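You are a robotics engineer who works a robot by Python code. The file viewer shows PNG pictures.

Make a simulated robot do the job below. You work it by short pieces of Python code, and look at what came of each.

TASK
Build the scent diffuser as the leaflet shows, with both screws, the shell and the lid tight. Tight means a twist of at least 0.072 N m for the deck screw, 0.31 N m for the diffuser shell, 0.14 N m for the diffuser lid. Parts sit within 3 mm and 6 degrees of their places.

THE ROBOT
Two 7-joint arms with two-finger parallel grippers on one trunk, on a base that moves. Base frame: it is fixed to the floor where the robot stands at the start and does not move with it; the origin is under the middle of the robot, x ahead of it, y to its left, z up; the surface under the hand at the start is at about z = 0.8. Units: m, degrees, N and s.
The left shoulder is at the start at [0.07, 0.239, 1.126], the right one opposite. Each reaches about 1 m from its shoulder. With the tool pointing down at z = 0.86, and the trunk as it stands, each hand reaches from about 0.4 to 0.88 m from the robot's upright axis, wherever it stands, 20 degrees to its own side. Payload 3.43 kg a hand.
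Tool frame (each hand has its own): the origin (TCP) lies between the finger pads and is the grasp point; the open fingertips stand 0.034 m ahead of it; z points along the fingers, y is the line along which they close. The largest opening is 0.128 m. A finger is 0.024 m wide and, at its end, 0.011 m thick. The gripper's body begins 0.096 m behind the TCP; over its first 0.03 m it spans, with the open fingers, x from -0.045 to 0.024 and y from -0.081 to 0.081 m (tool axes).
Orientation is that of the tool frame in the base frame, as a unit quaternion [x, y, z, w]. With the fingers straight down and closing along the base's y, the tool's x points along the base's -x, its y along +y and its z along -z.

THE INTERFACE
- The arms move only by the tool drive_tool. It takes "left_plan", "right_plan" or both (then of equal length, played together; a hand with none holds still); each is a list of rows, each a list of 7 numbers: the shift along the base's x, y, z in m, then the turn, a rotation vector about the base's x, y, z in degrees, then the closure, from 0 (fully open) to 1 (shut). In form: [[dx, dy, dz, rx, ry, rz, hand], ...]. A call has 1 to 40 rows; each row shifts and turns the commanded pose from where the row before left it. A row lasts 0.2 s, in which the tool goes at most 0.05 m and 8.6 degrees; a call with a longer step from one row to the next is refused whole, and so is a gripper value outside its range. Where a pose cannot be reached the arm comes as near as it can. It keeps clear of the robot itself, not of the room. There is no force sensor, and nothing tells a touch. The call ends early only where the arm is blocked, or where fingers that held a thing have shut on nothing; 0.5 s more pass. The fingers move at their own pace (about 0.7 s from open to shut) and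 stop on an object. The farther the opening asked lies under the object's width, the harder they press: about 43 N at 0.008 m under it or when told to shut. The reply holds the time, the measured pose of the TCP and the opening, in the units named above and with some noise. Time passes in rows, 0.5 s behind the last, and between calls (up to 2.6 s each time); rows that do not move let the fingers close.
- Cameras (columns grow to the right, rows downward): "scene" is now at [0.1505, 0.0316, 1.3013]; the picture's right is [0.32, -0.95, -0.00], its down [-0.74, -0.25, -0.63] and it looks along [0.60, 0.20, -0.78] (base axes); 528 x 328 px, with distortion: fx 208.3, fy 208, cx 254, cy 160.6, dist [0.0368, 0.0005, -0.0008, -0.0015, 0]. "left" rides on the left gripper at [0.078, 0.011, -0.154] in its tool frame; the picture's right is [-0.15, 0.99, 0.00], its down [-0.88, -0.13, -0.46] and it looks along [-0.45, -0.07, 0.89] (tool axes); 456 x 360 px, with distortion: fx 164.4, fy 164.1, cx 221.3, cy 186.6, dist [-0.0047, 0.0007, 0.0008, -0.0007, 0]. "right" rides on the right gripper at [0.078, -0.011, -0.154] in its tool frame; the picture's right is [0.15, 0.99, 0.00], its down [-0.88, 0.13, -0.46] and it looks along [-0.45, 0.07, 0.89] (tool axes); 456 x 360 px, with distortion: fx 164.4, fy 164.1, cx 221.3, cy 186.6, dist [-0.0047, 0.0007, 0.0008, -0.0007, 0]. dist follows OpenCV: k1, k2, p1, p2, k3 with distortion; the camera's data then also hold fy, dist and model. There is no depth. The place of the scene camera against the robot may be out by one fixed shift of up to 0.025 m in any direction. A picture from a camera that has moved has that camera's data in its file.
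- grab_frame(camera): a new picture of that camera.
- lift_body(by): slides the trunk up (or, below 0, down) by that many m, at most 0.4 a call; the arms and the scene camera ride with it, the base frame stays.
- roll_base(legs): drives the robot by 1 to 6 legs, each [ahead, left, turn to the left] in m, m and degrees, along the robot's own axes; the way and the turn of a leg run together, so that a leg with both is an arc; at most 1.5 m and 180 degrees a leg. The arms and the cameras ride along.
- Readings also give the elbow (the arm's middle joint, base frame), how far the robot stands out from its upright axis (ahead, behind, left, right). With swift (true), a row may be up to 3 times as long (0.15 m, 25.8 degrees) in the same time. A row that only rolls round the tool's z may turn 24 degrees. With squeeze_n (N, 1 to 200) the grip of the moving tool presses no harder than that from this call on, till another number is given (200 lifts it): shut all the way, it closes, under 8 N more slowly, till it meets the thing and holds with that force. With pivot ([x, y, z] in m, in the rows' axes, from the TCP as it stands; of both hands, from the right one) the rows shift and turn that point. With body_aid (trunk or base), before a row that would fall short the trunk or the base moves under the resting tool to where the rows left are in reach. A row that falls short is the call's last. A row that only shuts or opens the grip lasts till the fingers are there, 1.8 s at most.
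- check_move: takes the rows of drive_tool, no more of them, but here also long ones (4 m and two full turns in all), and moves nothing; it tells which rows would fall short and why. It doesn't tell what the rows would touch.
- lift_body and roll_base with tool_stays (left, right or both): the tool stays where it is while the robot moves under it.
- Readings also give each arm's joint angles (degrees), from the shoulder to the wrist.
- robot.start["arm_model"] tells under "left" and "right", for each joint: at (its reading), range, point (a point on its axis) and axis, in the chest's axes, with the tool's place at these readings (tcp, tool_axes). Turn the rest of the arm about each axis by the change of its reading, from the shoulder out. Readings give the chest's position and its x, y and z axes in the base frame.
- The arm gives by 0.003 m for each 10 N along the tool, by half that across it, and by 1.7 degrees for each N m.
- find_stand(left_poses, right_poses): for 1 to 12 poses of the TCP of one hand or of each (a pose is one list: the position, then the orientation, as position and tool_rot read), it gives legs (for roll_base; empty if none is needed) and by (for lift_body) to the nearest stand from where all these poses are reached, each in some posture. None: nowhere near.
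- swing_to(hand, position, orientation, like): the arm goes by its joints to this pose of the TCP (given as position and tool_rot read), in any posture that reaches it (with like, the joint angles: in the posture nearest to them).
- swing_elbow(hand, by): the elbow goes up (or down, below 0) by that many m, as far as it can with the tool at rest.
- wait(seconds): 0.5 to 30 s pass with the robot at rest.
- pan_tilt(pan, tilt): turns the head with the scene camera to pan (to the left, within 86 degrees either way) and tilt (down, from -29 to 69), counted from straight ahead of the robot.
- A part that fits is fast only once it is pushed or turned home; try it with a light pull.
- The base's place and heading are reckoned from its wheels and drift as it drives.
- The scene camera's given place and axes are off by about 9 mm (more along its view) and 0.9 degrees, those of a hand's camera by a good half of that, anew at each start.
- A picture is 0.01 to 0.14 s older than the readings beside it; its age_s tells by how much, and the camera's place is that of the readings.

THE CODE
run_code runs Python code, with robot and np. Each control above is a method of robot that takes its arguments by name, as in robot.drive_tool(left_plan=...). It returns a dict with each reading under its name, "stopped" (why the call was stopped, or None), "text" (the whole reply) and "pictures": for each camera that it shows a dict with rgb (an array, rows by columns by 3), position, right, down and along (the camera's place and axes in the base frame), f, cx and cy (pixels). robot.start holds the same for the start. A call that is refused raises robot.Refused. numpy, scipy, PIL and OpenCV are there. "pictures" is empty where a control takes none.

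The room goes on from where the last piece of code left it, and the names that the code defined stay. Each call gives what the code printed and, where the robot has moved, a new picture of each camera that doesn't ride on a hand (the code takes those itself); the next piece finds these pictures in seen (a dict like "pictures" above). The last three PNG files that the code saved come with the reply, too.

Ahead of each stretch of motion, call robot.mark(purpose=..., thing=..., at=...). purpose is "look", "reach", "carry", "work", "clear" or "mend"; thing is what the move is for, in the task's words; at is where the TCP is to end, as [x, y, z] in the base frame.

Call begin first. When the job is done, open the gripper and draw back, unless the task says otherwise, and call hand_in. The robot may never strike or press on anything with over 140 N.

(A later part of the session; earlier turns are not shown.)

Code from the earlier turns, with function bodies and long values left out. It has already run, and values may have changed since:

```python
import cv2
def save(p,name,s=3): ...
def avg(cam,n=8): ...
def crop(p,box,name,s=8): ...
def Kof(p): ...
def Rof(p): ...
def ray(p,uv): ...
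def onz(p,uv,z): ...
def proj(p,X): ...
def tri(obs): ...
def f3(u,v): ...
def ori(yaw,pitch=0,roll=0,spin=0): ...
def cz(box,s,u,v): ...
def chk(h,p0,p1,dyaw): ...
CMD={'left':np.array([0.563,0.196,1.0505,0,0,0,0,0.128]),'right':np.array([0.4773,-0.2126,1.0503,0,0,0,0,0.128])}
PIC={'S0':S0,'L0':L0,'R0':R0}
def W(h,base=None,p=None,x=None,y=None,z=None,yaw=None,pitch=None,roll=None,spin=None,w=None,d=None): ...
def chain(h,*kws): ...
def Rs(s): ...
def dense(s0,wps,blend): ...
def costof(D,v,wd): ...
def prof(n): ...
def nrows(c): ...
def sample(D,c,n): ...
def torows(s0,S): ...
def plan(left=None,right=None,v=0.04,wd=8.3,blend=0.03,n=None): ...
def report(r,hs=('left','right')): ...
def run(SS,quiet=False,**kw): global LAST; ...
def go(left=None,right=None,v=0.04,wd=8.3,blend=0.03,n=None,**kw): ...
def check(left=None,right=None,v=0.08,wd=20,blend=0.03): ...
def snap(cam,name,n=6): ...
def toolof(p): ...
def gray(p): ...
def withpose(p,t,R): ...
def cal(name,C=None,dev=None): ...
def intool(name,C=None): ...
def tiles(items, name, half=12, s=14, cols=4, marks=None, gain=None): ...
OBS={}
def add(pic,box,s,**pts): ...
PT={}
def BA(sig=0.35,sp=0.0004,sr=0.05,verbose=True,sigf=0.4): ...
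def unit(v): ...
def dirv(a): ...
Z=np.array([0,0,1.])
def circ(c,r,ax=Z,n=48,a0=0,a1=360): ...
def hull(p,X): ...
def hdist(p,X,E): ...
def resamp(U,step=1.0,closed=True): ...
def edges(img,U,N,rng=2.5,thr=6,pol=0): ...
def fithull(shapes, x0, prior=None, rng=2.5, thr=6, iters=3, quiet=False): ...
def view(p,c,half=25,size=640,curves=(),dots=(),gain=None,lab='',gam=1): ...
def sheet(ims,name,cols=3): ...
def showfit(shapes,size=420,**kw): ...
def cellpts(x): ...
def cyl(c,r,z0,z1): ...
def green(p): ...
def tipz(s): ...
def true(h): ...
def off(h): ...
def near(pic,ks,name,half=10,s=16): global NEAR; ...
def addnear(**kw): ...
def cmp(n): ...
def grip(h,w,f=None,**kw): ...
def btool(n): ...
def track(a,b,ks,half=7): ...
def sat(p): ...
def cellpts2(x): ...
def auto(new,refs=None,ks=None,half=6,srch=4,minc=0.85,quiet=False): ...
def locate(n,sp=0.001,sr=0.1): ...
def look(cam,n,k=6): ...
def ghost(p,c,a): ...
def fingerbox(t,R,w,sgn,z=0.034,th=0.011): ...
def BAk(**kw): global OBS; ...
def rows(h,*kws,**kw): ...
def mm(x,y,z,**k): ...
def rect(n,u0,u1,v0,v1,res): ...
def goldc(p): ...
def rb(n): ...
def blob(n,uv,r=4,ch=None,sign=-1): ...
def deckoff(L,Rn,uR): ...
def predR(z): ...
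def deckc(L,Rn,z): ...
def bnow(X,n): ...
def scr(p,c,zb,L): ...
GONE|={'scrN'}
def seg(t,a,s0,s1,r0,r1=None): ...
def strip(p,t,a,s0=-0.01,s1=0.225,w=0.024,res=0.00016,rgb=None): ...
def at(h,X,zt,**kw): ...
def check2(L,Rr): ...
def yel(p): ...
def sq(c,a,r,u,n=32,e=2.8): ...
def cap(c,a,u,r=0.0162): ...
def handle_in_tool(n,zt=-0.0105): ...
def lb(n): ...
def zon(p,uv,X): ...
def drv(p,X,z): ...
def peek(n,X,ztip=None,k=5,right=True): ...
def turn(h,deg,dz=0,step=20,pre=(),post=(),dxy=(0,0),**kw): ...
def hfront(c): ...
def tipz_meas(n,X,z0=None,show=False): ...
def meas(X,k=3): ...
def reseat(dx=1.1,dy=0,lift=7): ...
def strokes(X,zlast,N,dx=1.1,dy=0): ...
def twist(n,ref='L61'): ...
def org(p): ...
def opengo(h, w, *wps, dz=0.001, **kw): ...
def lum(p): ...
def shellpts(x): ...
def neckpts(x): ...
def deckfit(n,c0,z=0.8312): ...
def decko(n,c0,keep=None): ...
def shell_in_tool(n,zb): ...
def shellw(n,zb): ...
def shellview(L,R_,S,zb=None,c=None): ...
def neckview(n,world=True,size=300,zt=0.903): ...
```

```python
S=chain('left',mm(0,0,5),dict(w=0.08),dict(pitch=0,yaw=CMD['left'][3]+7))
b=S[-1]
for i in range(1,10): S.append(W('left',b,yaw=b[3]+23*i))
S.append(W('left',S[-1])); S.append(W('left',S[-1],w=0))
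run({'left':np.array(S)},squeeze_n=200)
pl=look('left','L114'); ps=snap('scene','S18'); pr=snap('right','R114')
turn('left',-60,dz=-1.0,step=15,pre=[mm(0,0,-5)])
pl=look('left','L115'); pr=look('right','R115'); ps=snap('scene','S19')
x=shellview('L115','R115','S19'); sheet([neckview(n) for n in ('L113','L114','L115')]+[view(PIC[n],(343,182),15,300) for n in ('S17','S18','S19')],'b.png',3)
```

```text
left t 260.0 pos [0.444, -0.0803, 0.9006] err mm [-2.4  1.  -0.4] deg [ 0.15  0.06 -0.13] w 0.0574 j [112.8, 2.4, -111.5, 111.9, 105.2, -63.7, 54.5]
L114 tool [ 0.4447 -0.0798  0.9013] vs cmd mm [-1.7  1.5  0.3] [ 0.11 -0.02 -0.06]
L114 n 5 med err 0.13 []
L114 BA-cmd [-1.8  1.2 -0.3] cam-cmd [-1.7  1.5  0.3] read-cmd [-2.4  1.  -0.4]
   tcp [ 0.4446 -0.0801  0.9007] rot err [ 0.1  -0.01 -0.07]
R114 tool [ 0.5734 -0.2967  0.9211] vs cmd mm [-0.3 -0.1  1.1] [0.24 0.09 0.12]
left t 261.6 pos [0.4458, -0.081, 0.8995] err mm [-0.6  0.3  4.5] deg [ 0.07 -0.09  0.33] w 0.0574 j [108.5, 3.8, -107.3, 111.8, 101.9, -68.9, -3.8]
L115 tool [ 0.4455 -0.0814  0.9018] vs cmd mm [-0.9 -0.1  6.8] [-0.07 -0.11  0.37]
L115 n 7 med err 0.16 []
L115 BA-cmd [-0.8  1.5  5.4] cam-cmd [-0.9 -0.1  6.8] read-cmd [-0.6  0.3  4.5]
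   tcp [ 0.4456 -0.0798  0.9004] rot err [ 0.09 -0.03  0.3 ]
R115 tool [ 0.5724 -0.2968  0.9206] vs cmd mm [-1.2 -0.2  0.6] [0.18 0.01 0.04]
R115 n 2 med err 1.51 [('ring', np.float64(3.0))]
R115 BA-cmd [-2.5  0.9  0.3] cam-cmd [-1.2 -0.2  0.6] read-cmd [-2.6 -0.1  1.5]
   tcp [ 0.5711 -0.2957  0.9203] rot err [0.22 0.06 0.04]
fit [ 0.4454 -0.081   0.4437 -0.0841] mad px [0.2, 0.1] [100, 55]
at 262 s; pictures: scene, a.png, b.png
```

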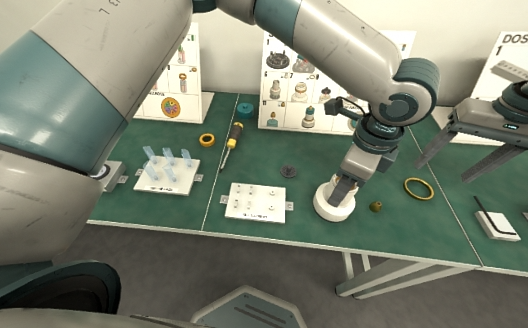

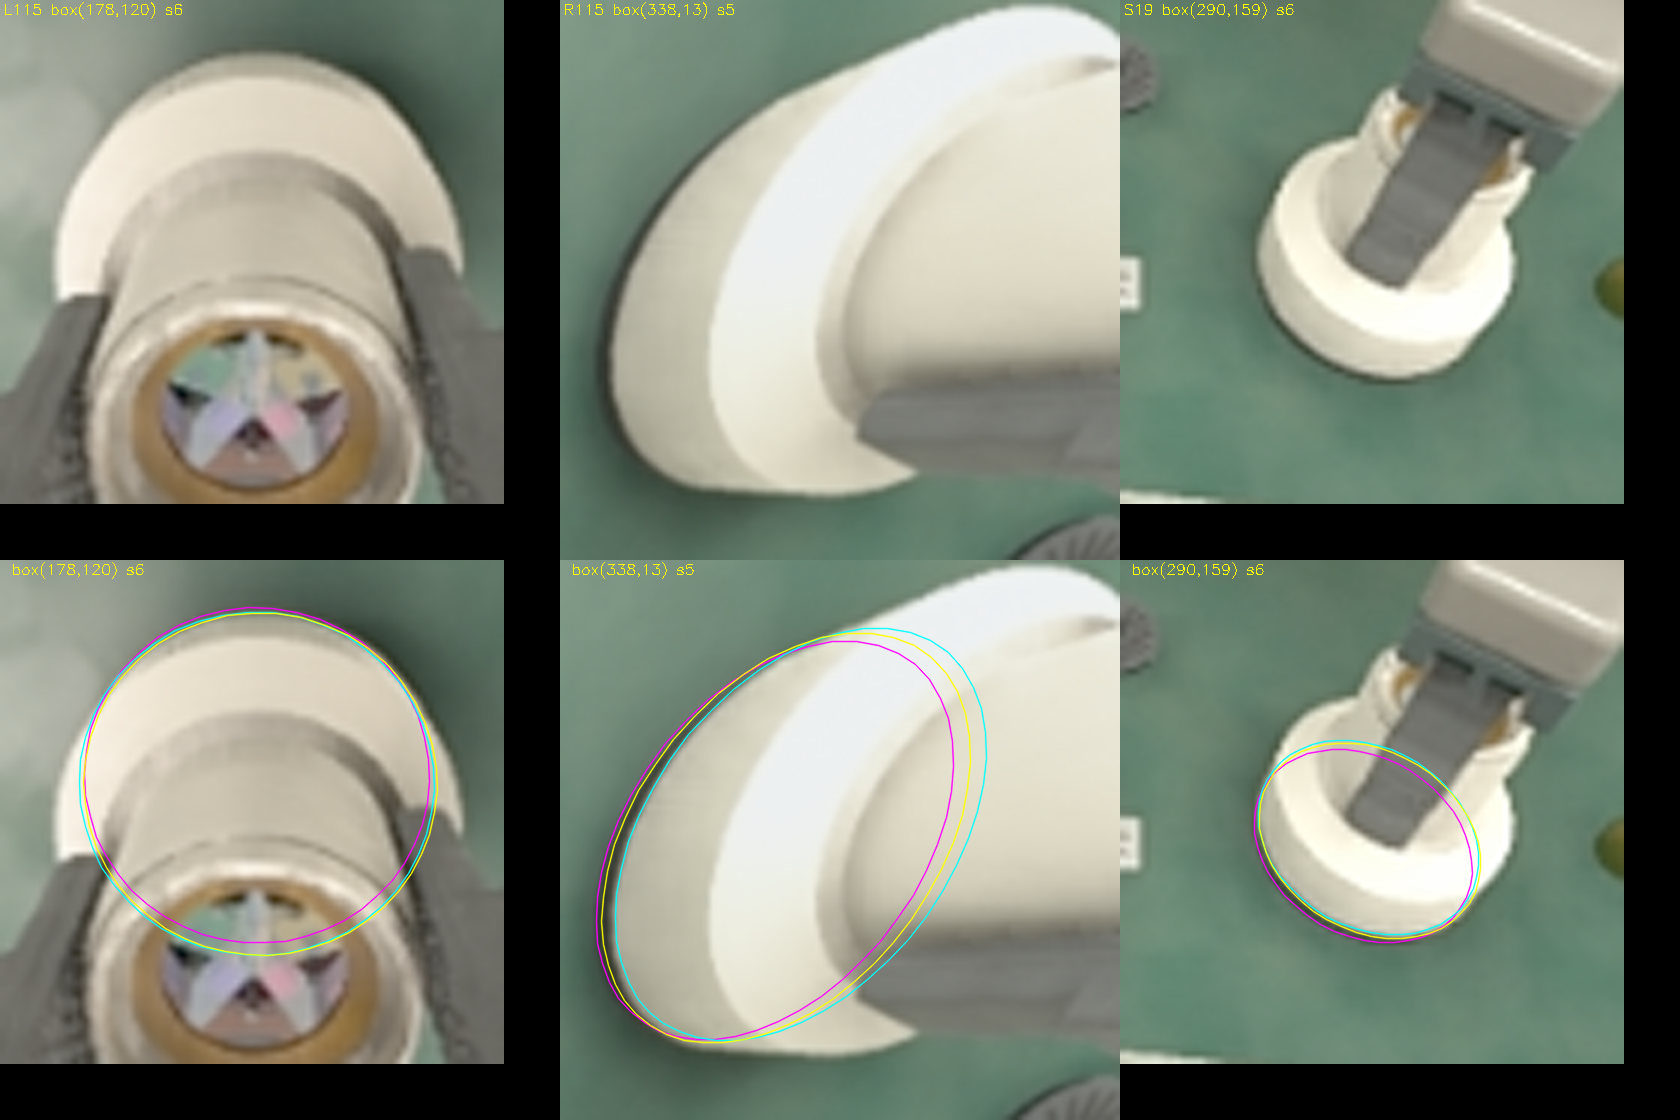

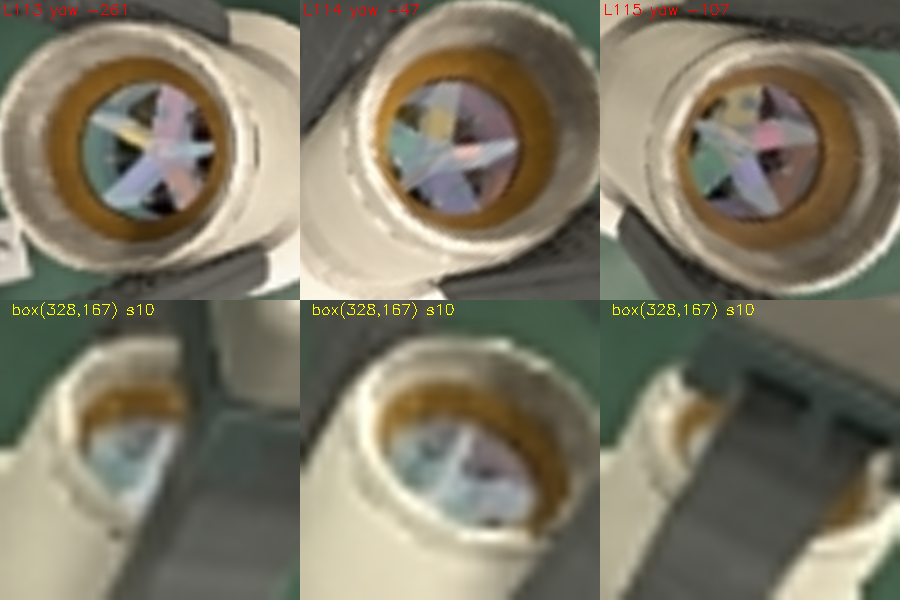

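```python
turn('left',-70,dz=-2.0,step=14)
pl=look('left','L116'); pr=look('right','R116'); ps=snap('scene','S20')
sheet([neckview(n) for n in ('L114','L115','L116')]+[view(PIC[n],(343,182),15,300) for n in ('S16','S18','S20')],'b.png',3)
sheet([view(PIC[n],(362,82),22,400,lab=n,gam=0.7) for n in ('R110','R111','R112','R113','R115','R116')],'a.png',3)
```

```text
left t 263.2 pos [0.4461, -0.0813, 0.899] err mm [-0.3  0.   6. ] deg [ 0.01 -0.23  0.67] w 0.0574 j [104.5, 4.9, -103.3, 111.8, 99.1, -73.8, -72.4]
L116 tool [ 0.4444 -0.0817  0.9013] vs cmd mm [-2.  -0.4  8.3] [-0.07  0.01  0.74]
L116 n 9 med err 0.21 [('tL1', np.float64(0.9))]
L116 BA-cmd [0.1 0.3 8.2] cam-cmd [-2.  -0.4  8.3] read-cmd [-0.3  0.   6. ]
   tcp [ 0.4465 -0.081   0.9012] rot err [-0.02 -0.05  0.7 ]
R116 tool [ 0.5723 -0.2968  0.9207] vs cmd mm [-1.3 -0.2  0.7] [0.17 0.01 0.03]
R116 n 2 med err 1.38 [('ring', np.float64(2.7))]
R116 BA-cmd [-2.6  0.9  0.4] cam-cmd [-1.3 -0.2  0.7] read-cmd [-2.7 -0.1  1.7]
   tcp [ 0.5711 -0.2957  0.9204] rot err [0.21 0.05 0.03]
at 263 s; pictures: scene, b.png, a.png
```

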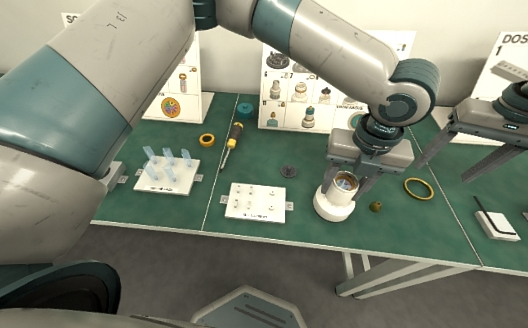

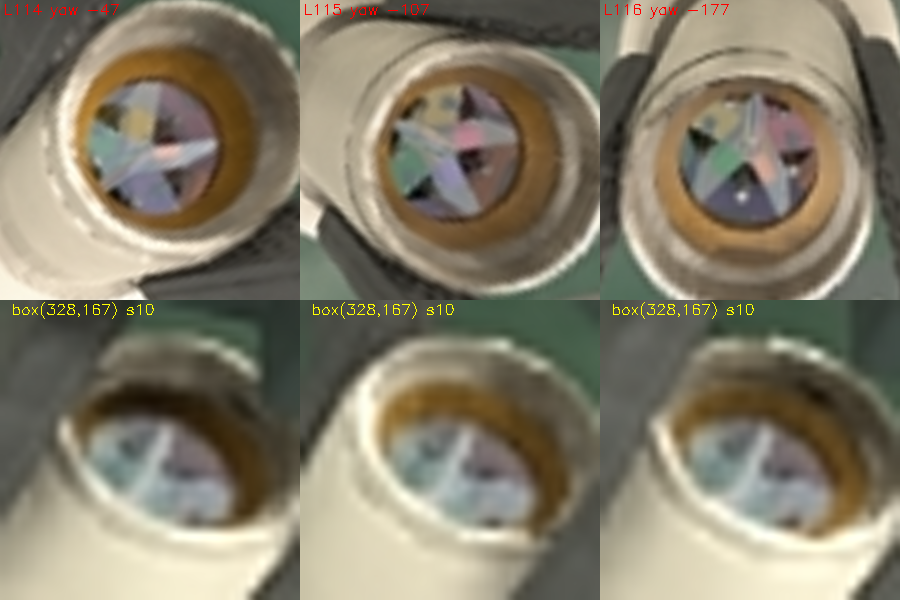

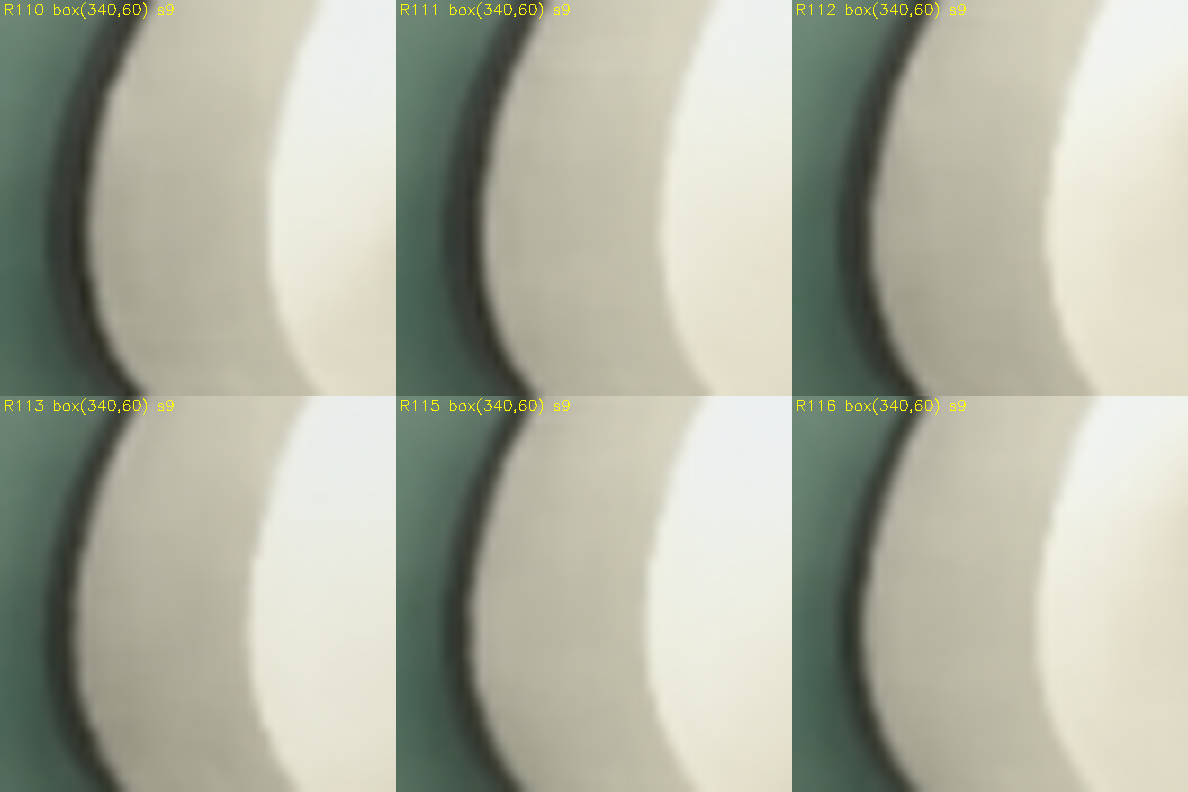

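```python
turn('left',-24,dz=-1.5,step=8)
pl=look('left','L117'); ps=snap('scene','S21')
sheet([neckview(n) for n in ('L115','L116','L117')]+[view(PIC[n],(343,182),15,300) for n in ('S18','S20','S21')],'b.png',3)
sheet([view(PIC[n],(221,185),32,520,lab=n) for n in ('L116','L117')],'a.png',3)
```

```text
left t 264.4 pos [0.4445, -0.0805, 0.8993] err mm [-1.9  0.8  7.8] deg [-0.18 -0.32  1.08] w 0.0573 j [102.9, 5.2, -101.7, 111.9, 97.8, -75.6, -95.5]
L117 tool [ 0.4447 -0.0808  0.9011] vs cmd mm [-1.7  0.5  9.6] [-0.04 -0.19  1.15]
L117 n 6 med err 0.35 [('tL2', np.float64(3.8))]
L117 BA-cmd [-0.9 -0.5  9.2] cam-cmd [-1.7  0.5  9.6] read-cmd [-1.9  0.8  7.8]
   tcp [ 0.4455 -0.0818  0.9007] rot err [-0.09 -0.21  1.13]
at 264 s; pictures: scene, b.png, a.png
```

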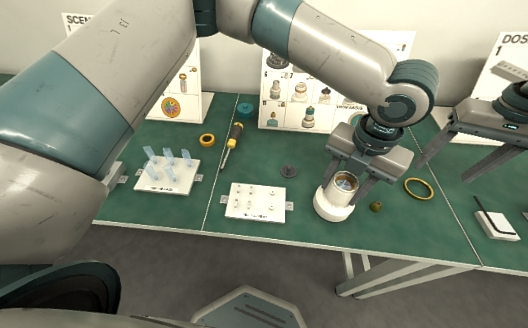

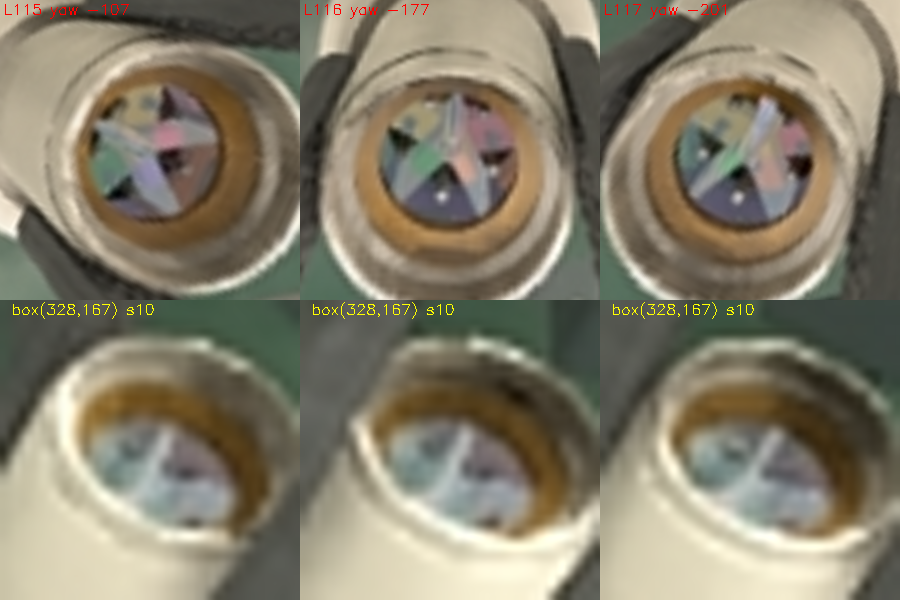

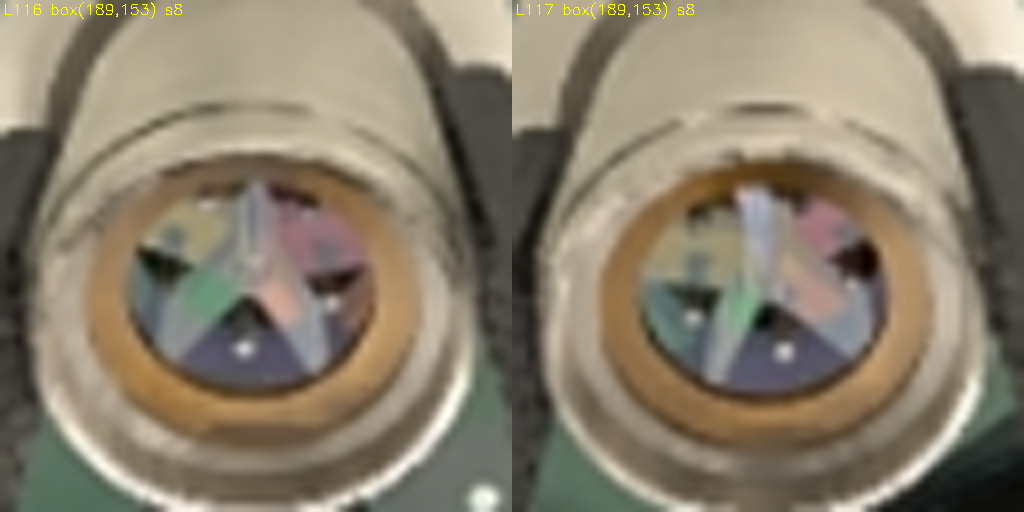

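```python
turn('left',-12,dz=0,step=4,pre=[mm(0,0,-3.5)])
pl=look('left','L118'); ps=snap('scene','S22')
sheet([neckview(n) for n in ('L116','L117','L118')]+[view(PIC[n],(343,182),15,300) for n in ('S20','S21','S22')],'b.png',3)
sheet([view(PIC[n],(221,185),32,520,lab=n) for n in ('L116','L117','L118')],'a.png',3)
```

```text
left t 266.0 pos [0.4457, -0.08, 0.8962] err mm [-0.7  1.3  8.2] deg [-0.07 -0.22  1.9 ] w 0.0568 j [102.5, 5.3, -101.6, 111.7, 97.6, -75.8, -106.8]
L118 tool [ 0.4443 -0.0826  0.8982] vs cmd mm [-2.1 -1.3 10.2] [-0.11 -0.05  2.02]
L118 n 2 med err 0.30 []
L118 BA-cmd [-1.3 -0.5 11.6] cam-cmd [-2.1 -1.3 10.2] read-cmd [-0.7  1.3  8.2]
   tcp [ 0.4451 -0.0818  0.8996] rot err [ 0.06 -0.09  1.83]
at 266 s; pictures: scene, b.png, a.png
```

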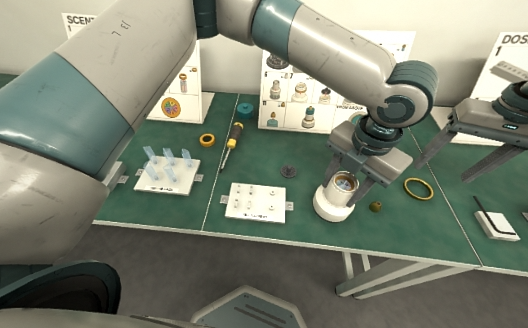

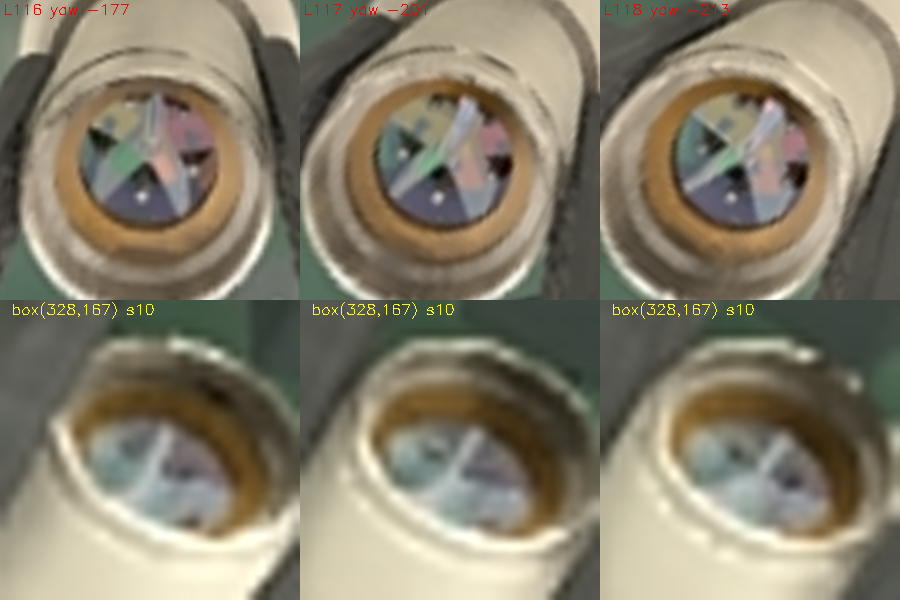

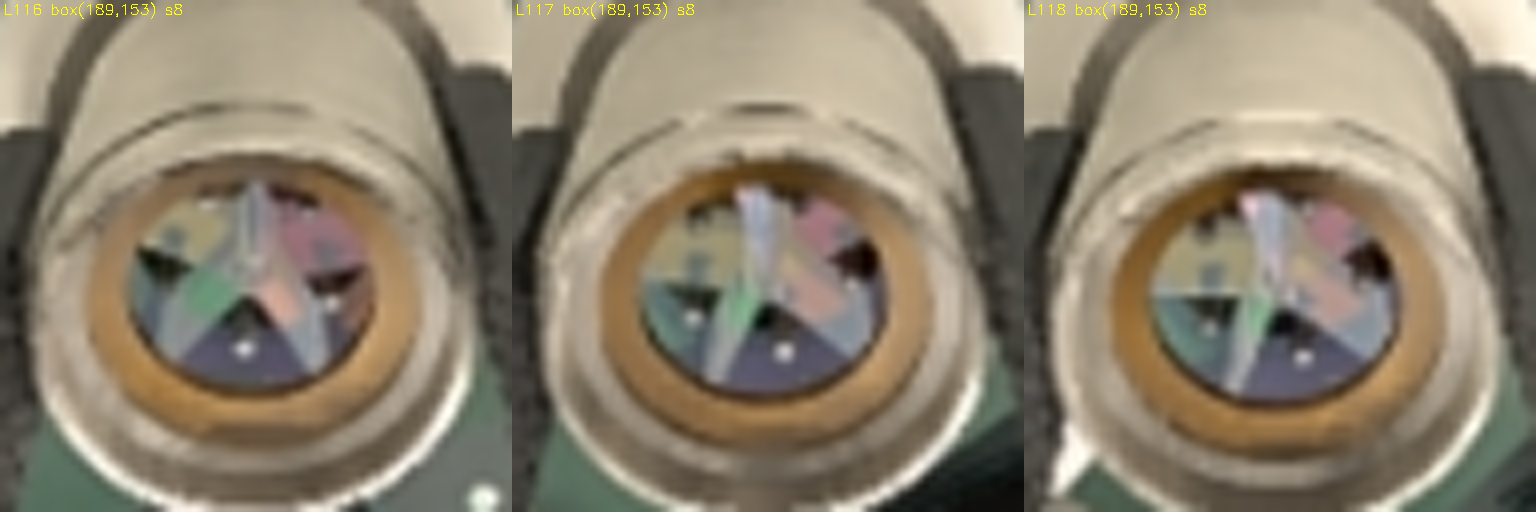

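```python
def ringfit(n,c0,z0=0.798,z1=0.8058,r0=0.032,pf=cal,keep=None):
    p=pf(n); s=[dict(p=p,f=lambda x:cyl(x,x[2],z0,z1),img=goldc(p),pol=-1,thr=6,rng=3,keep=keep)]
    return fithull(s,[c0[0],c0[1],r0],[.01,.01,.003]),s
ims=[]
for n in ('R116','L109'):
    x,s=ringfit(n,(0.5715,-0.2955)); ims+=showfit(s,size=420)
for n in ('L112','L116','L117','R116','S22','L111'):
    p=cal(n); u=proj(p,np.array([[0.516,0.049,0.808]]))[0]; print(n,u)
    if 0<u[0]<p['rgb'].shape[1] and 0<u[1]<300: ims.append(view(p,u,22,420,lab=n,gam=0.6,dots=[proj(p,np.array([PT['grT']]))]))
sheet(ims,'a.png',4)
save(PIC['L116'],'b.png',3)
```

```text
fit [ 0.5749 -0.2948  0.0342] mad px [0.1] [129]
fit [ 0.5761 -0.2992  0.0327] mad px [0.43] [136]
L112 [129.6669 121.2717]
L116 [123.7157 118.4206]
L117 [125.1108 159.049 ]
R116 [441.9701 131.4859]
S22 [288.3907 169.5488]
L111 [308.0735 101.9857]
at 266 s; pictures: a.png, b.png
```

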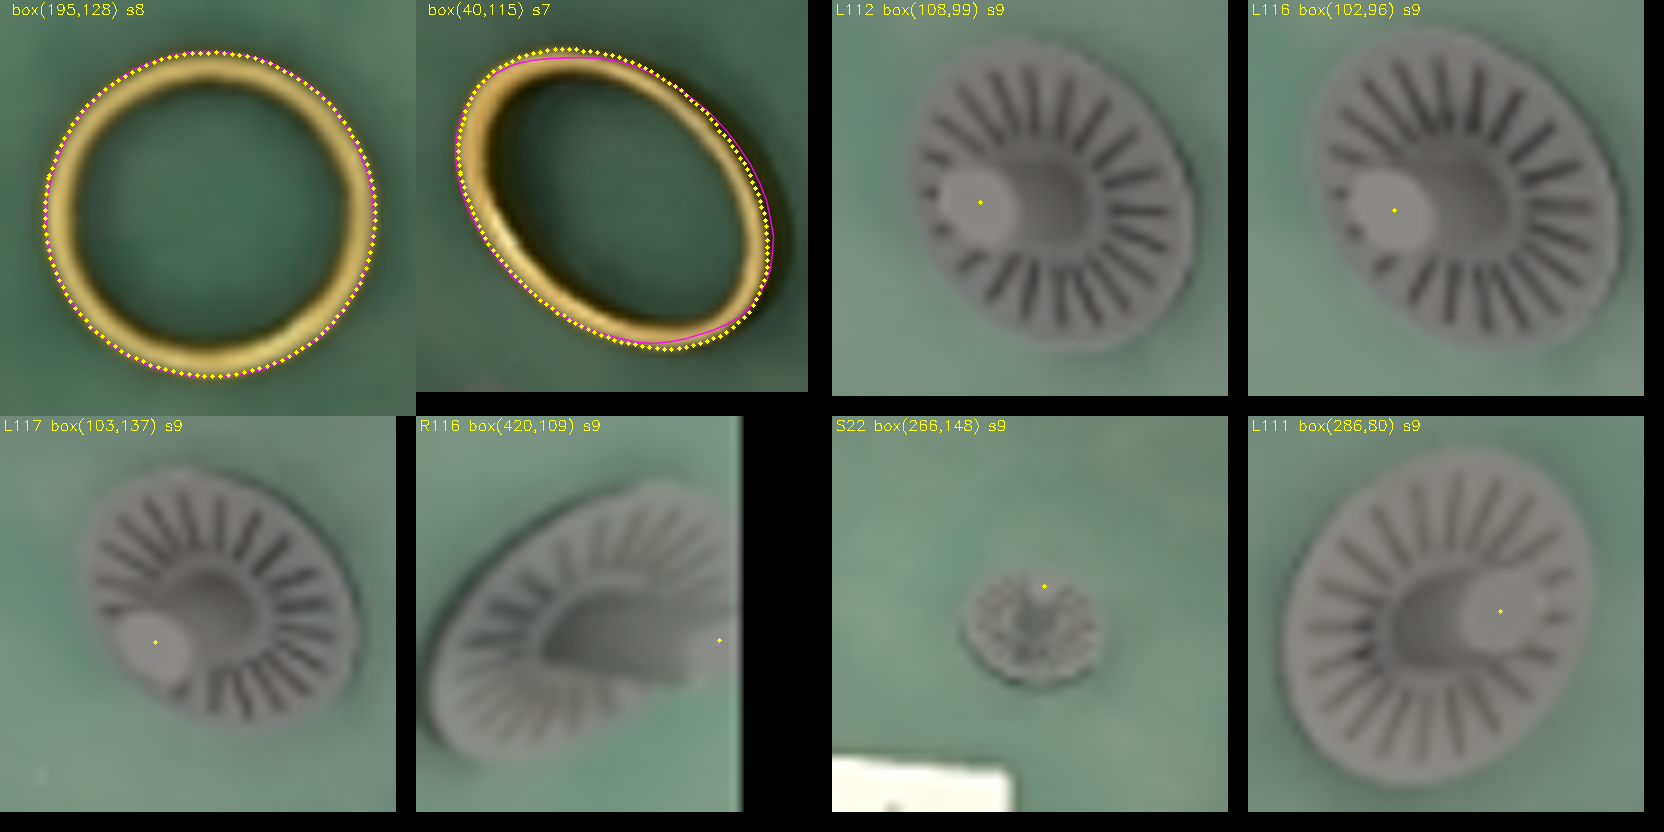

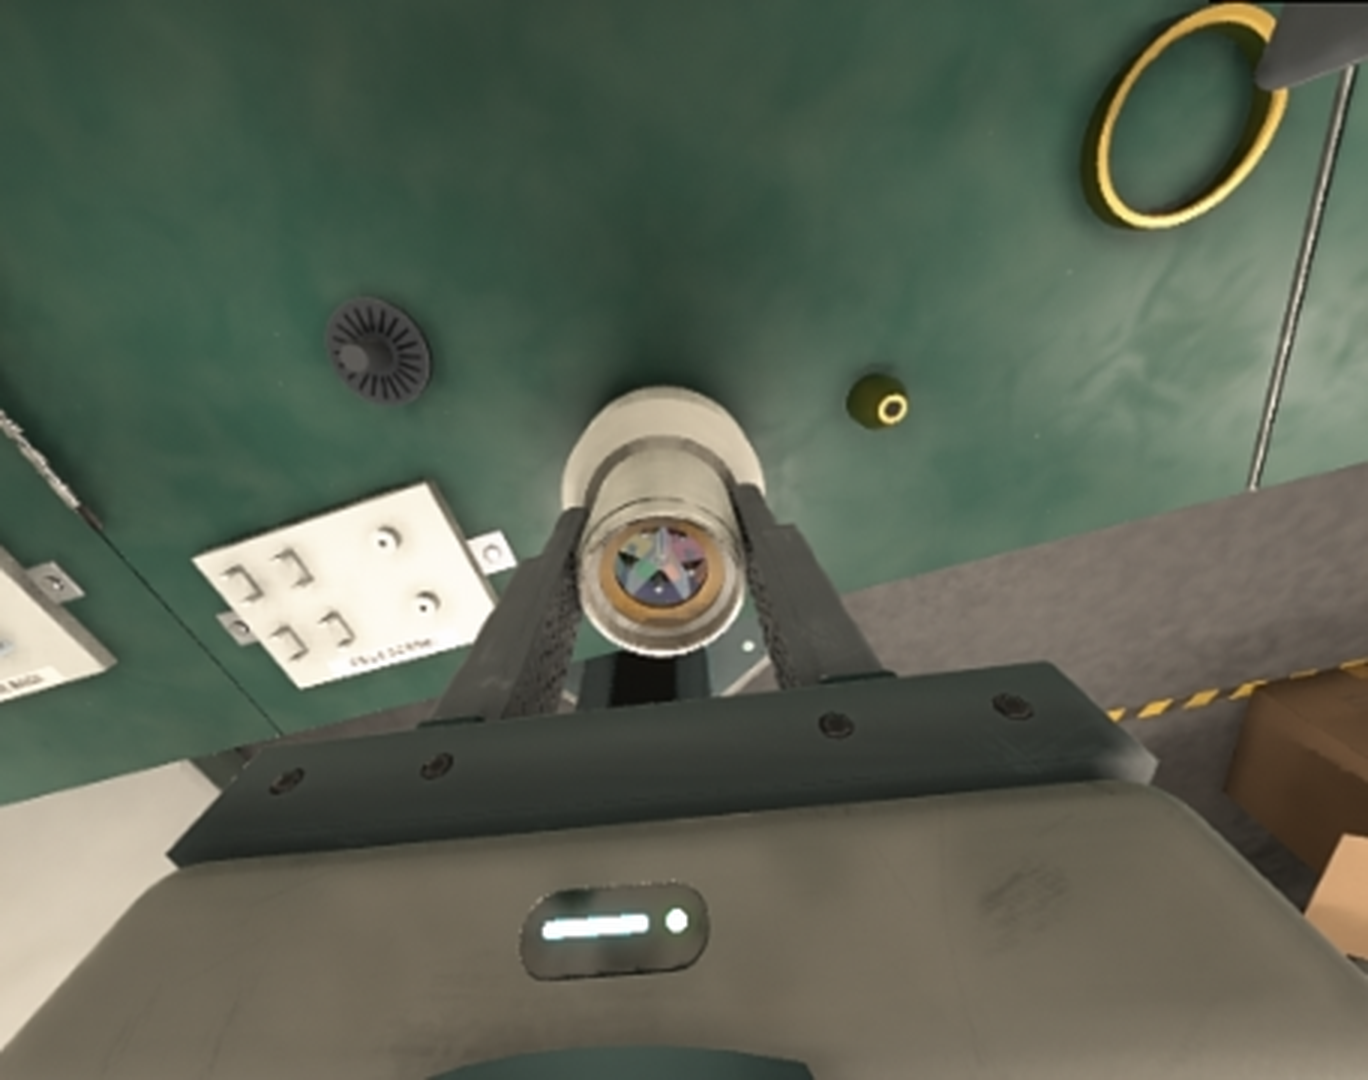

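```python
GONE=set(GONE)|{'ring'}
def ringtop(ns,x0,pf=cal,keep=None,prior=(.01,.01,.01,.003,.003)):
    s=[]
    for n in ns:
        p=pf(n); im=p['rgb'][...,0].astype(np.float32)
        s+=[dict(p=p,f=lambda x:circ(x[:3],x[3]),img=im,pol=-1,thr=12,rng=3,keep=keep),dict(p=p,f=lambda x:circ(x[:3],x[4]),img=im,pol=1,thr=12,rng=3,keep=keep)]
    return fithull(s,x0,list(prior)),s
for n in ('L108','L109','L110','L112'):
    try:
        OBS.get(n,{}).pop('ring',None)
    except Exception as e: print(type(OBS)); break
x0=[0.573,-0.2955,0.8058,0.034,0.029]
for ns in (['R116'],['L108'],['L110'],['L112'],['S22']):
    x,s=ringtop(ns,x0,prior=(.01,.01,.00001,.003,.003))
x,s=ringtop(['R116','L108','L110','L112','S22'],x0); sheet(showfit(s,size=420),'a.png',3)
```

```text
fit [ 0.5742 -0.2949  0.8058  0.034   0.0294] mad px [0.1, 0.1] [127, 110]
fit [ 0.574  -0.2972  0.8058  0.0341  0.0292] mad px [0.1, 0.1] [103, 88]
fit [ 0.5742 -0.2974  0.8058  0.0339  0.0294] mad px [0.2, 0.2] [138, 120]
fit [ 0.5729 -0.2986  0.8058  0.0341  0.0298] mad px [0.21, 0.31] [178, 159]
fit [ 0.5727 -0.2962  0.8058  0.0342  0.0286] mad px [0.1, 0.2] [80, 67]
fit [ 0.5721 -0.2953  0.8094  0.0335  0.0292] mad px [0.6, 0.31, 0.2, 0.2, 0.09, 0.4, 0.5, 0.2, 0.49, 0.59] [127, 111, 102, 89, 139, 121, 178, 158, 79, 69]
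at 266 s; pictures: a.png
```

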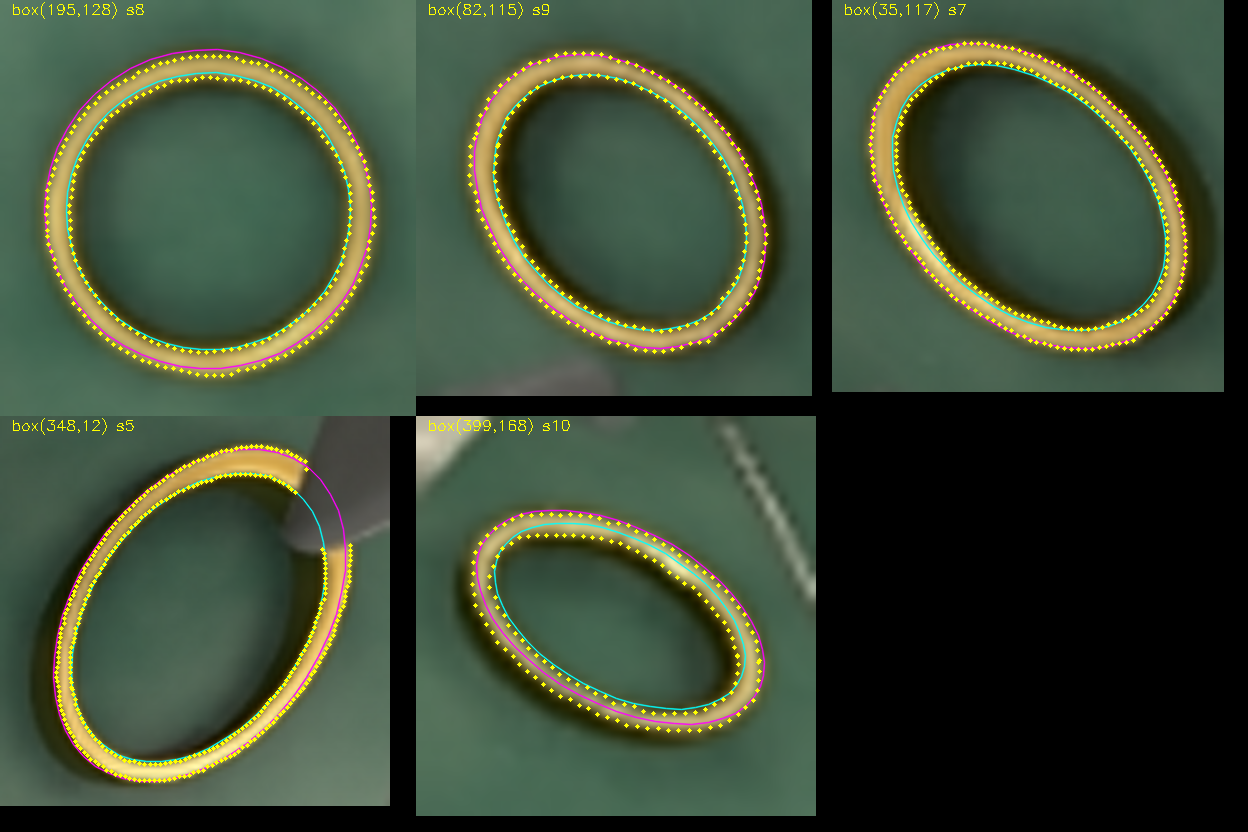

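```python
robot.mark(purpose='clear',thing='diffuser shell',at=[0.445,-0.08,0.97])
rows('left',mm(0,0,9,yaw=CMD['left'][3]+1.5),dict(w=0.08))
robot.mark(purpose='reach',thing='trim ring and grille',at=[0.573,-0.295,0.837])
SS=plan(left=[dict(z=0.978,yaw=-200),dict(p=[0.5177,0.0475,0.965],yaw=-165,w=0.06),dict(z=0.875,yaw=-150,w=0.035)],right=[dict(p=[0.5757,-0.296,0.87]),dict(z=0.838)],v=0.04,blend=0.025)
print(np.round(SS['left'],3))
r=run(SS)
pl=look('left','L119'); pr=look('right','R119'); ps=snap('scene','S23')
save(PIC['L119'],'a.png',2); save(PIC['R119'],'b.png',2)
```

```text
left t 266.9 pos [0.4437, -0.0789, 0.8978] err mm [-2.7  2.4  0.8] deg [-0.14 -0.08 -0.19] w 0.0796 j [102.5, 5.5, -101.5, 112.3, 97.5, -75.9, -107.0]
[[   0.446   -0.081    0.911 -209.467    0.       0.       0.       0.08 ]
 [   0.446   -0.081    0.94  -205.401    0.       0.       0.       0.08 ]
 [   0.45    -0.075    0.972 -199.179    0.       0.       0.       0.079]
 [   0.463   -0.051    0.975 -191.751    0.       0.       0.       0.075]
 [   0.478   -0.024    0.972 -184.322    0.       0.       0.       0.071]
 [   0.493    0.004    0.969 -176.893    0.       0.       0.       0.067]
 [   0.508    0.031    0.966 -169.464    0.       0.       0.       0.062]
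 [   0.517    0.047    0.947 -162.043    0.       0.       0.       0.055]
 [   0.518    0.048    0.911 -155.967    0.       0.       0.       0.045]
 [   0.518    0.048    0.886 -151.79     0.       0.       0.       0.038]
 [   0.518    0.048    0.875 -150.       0.       0.       0.       0.035]]
left t 270.4 pos [0.5153, 0.0491, 0.8766] err mm [-2.4  1.6  1.6] deg [ 0.27  0.31 -0.09] w 0.0347 j [103.9, 21.9, -109.4, 113.4, 96.6, -72.2, -61.8]
right t 270.4 pos [0.573, -0.2952, 0.8391] err mm [-2.7  0.8  1.1] deg [0.12 0.22 0.07] w 0.0846 j [88.2, 52.1, -95.0, 108.7, -93.0, 84.2, -118.2]
L119 tool [0.5151 0.0487 0.8771] vs cmd mm [-2.6  1.2  2.1] [ 0.11  0.26 -0.09]
L119 n 4 med err 0.12 []
L119 BA-cmd [-1.8  2.1  1.3] cam-cmd [-2.6  1.2  2.1] read-cmd [-2.4  1.6  1.6]
   tcp [0.5159 0.0496 0.8763] rot err [ 0.14  0.21 -0.08]
R119 tool [ 0.5745 -0.2955  0.8391] vs cmd mm [-1.2  0.5  1.1] [ 0.26  0.08 -0.02]
no landmarks
at 270 s; pictures: scene, a.png, b.png
```

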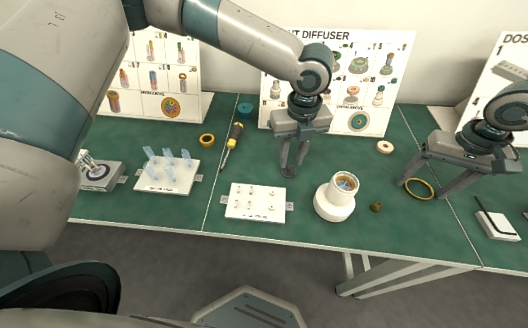

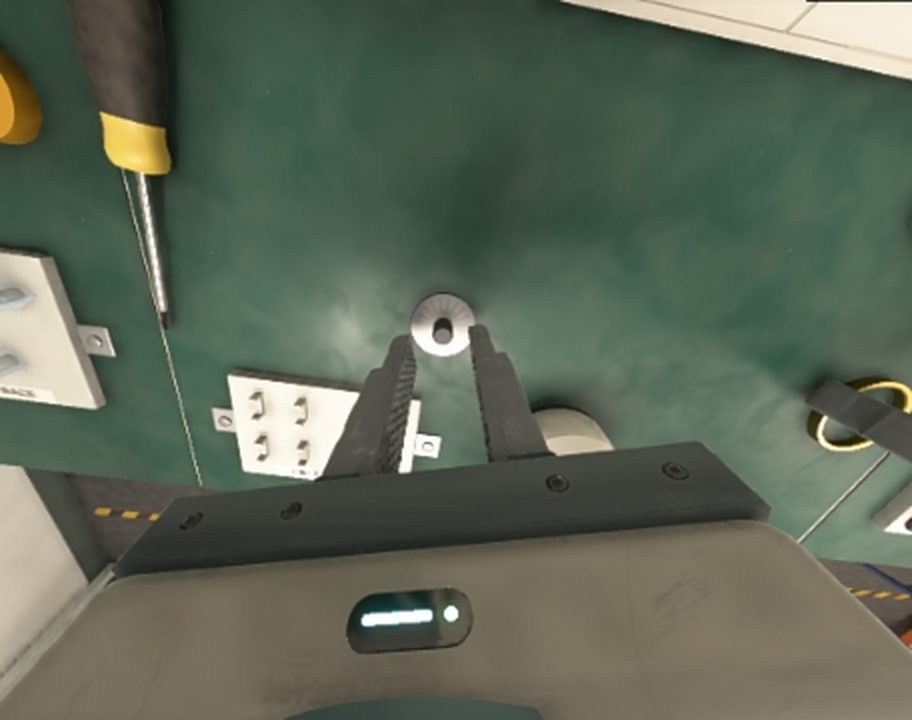

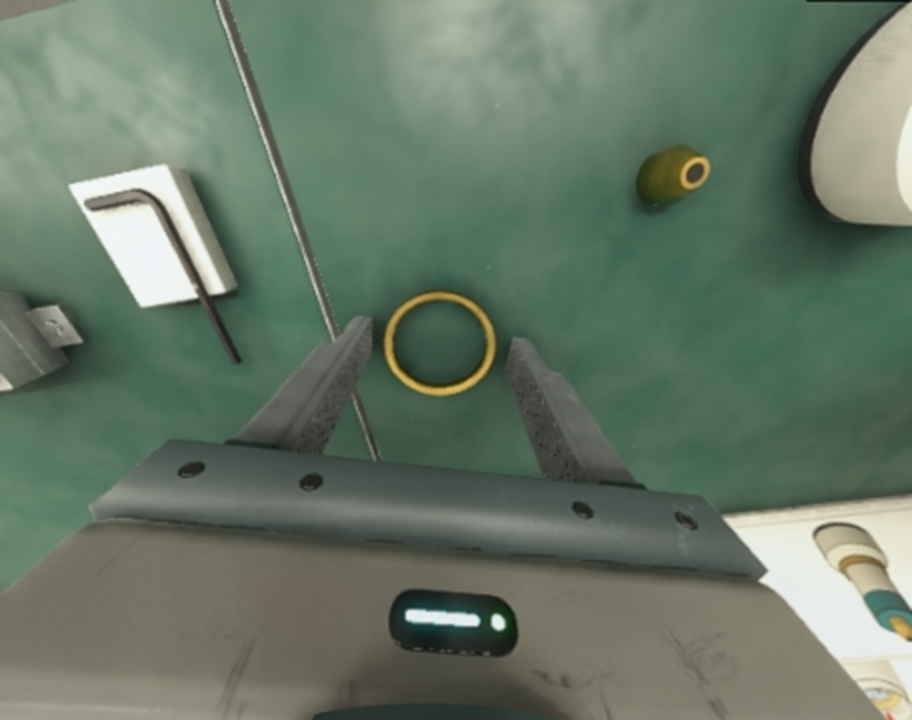

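```python
x,s=ringtop(['R119'],[0,0,0.0312,0.0336,0.0292],pf=intool,prior=(.01,.01,.00001,.003,.003)); ims=showfit(s,size=500)
p=cal('L119'); 
s=[dict(p=p,f=lambda x:cyl(x,x[2],0.799,0.8005),img=lum(p),pol=-1,thr=12,rng=3)]
xg=fithull(s,[0.516,0.049,0.023],[.01,.01,.003]); ims+=[view(p,(221,162),20,500,curves=[s[0]['H'],proj(p,circ([*xg[:2],0.8217],0.006)),proj(p,circ([*xg[:2],0.8005],0.007))],gam=0.7)]
q=cal('S23'); c=[0.4452,-0.0808]
ims+=[view(q,(338,195),32,500,curves=[proj(q,circ([*c,0.8037],0.0464)),proj(q,circ([*c,0.9155],0.0272))])]
sheet(ims,'a.png',3)
print([n for n in PIC])
```

```text
fit [-0.0007 -0.0009  0.0312  0.0334  0.0292] mad px [0.19, 0.3] [168, 147]
fit [0.5155 0.0489 0.0234] mad px [0.1] [88]
['S0', 'L0', 'R0', 'L1', 'S1', 'L1b', 'R1', 'S1b', 'R2', 'R3', 'R4', 'L2', 'L3', 'L4', 'R5', 'L5', 'R6', 'L5b', 'R6b', 'L6', 'R7', 'L7', 'R8', 'L8', 'R9', 'L9', 'R10', 'L10', 'L11', 'R11', 'L12', 'R12', 'L13', 'R13', 'R14', 'L14', 'R15', 'L15', 'S2', 'L16', 'L17', 'R16', 'L18', 'R17', 'L19', 'R18', 'L20', 'R19', 'R19b', 'S3', 'Ravg', 'L21', 'R20', 'L22', 'R21', 'L23', 'R22', 'L24', 'L25', 'R23', 'L26', 'R24', 'S4', 'L27', 'R25', 'L27b', 'R25b', 'L28', 'R26', 'L29', 'R27', 'L30', 'R28', 'L31', 'R29', 'L32', 'R30', 'S5', 'L33', 'R31', 'L34', 'L35', 'R32', 'S6', 'L36', 'R33', 'S7', 'R34', 'L37', 'R35', 'L38', 'R36', 'S8', 'L39', 'R39', 'L40', 'R40', 'L41', 'R41', 'L42', 'R42', 'L43', 'R43', 'L44', 'R44', 'L45', 'R45', 'L47', 'L48', 'L49', 'L50', 'L51', 'L52', 'L53', 'L54', 'R54', 'L54b', 'L60', 'R60', 'L55', 'L61', 'R61', 'L62', 'R62', 'L63', 'L64', 'L65', 'L66', 'L67', 'L68', 'L69', 'L70', 'L71', 'L72', 'L80', 'R80', 'L81', 'R81', 'L73', 'L74', 'L75', 'L76', 'L77', 'L78', 'L79', 'L82', 'L91', 'L92', 'L93', 'L94', 'L95', 'L96', 'R96', 'L97', 'R97', 'L98', 'R98',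 'R99', 'R100', 'S9', 'R101', 'S10', 'R102', 'R103', 'R104', 'L105', 'L106', 'L107', 'S11', 'L108', 'R108', 'S12', 'L109', 'R109', 'S13', 'L110', 'R110', 'S14', 'L111', 'R111', 'S15', 'L112', 'R112', 'S16', 'L113', 'R113', 'S17', 'L114', 'S18', 'R114', 'L115', 'R115', 'S19', 'L116', 'R116', 'S20', 'L117', 'S21', 'L118', 'S22', 'L119', 'R119', 'S23']
at 270 s; pictures: a.png
```

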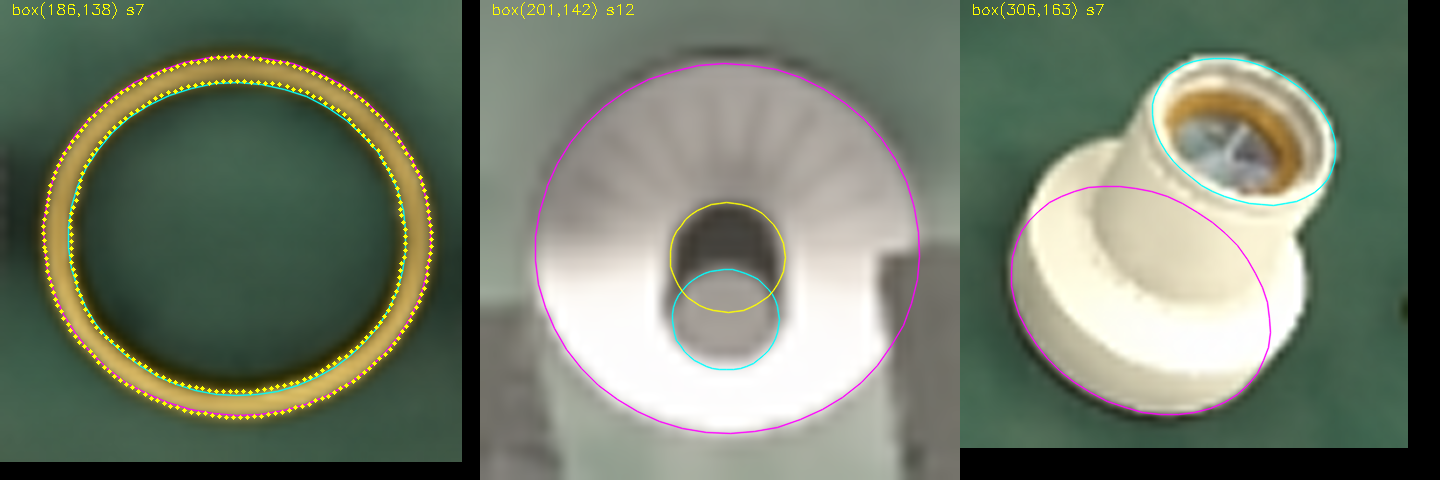

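```python
A0=np.array([0.664,0.193,0.80]); A1=np.array([0.753,-0.216,0.80]); e=unit(A1-A0); nb=np.array([-e[1],e[0],0]); up=nb*0.5+Z*0.866
def leaf(n,u0=0,u1=0.42,v0=0,v1=0.17,res=3500):
    p=cal(n); U,V=np.meshgrid(np.arange(u0,u1,1/res),np.arange(v1,v0,-1/res))
    P=A0+U[...,None]*e+V[...,None]*up; Q=proj(p,P.reshape(-1,3)).reshape(*U.shape,2).astype(np.float32)
    im=np.clip(cv2.remap(p['rgb'].astype(np.float32),Q[...,0],Q[...,1],cv2.INTER_CUBIC),0,255).astype(np.uint8); cv2.putText(im,n,(3,14),0,0.5,(255,0,0),1); return im
sc=[]
for n in PIC:
    try:
        p=cal(n); P=np.array([A0+0.25*e+0.11*up,A0+0.26*e+0.11*up,A0+0.25*e+0.12*up]); 
        if ((P[0]-p['position'])@p['along'])<=0: continue
        Q=proj(p,P)
        if 0<Q[0,0]<456 and 0<Q[0,1]<230: sc.append((round(abs(np.linalg.det(Q[1:]-Q[0])),1),n))
    except Exception as ex: pass
sc.sort(reverse=True); print(sc[:12])
sheet([leaf(n) for n in [sc[0][1],sc[1][1]]],'a.png',1)
```

```text
[(np.float64(72.4), 'R2'), (np.float64(30.9), 'R32'), (np.float64(28.1), 'R41'), (np.float64(24.0), 'R35'), (np.float64(23.9), 'R36'), (np.float64(19.5), 'L96'), (np.float64(19.5), 'L36'), (np.float64(19.5), 'L35'), (np.float64(10.7), 'S18'), (np.float64(10.7), 'S1'), (np.float64(10.6), 'S9'), (np.float64(10.6), 'S8')]
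at 270 s; pictures: a.png
```

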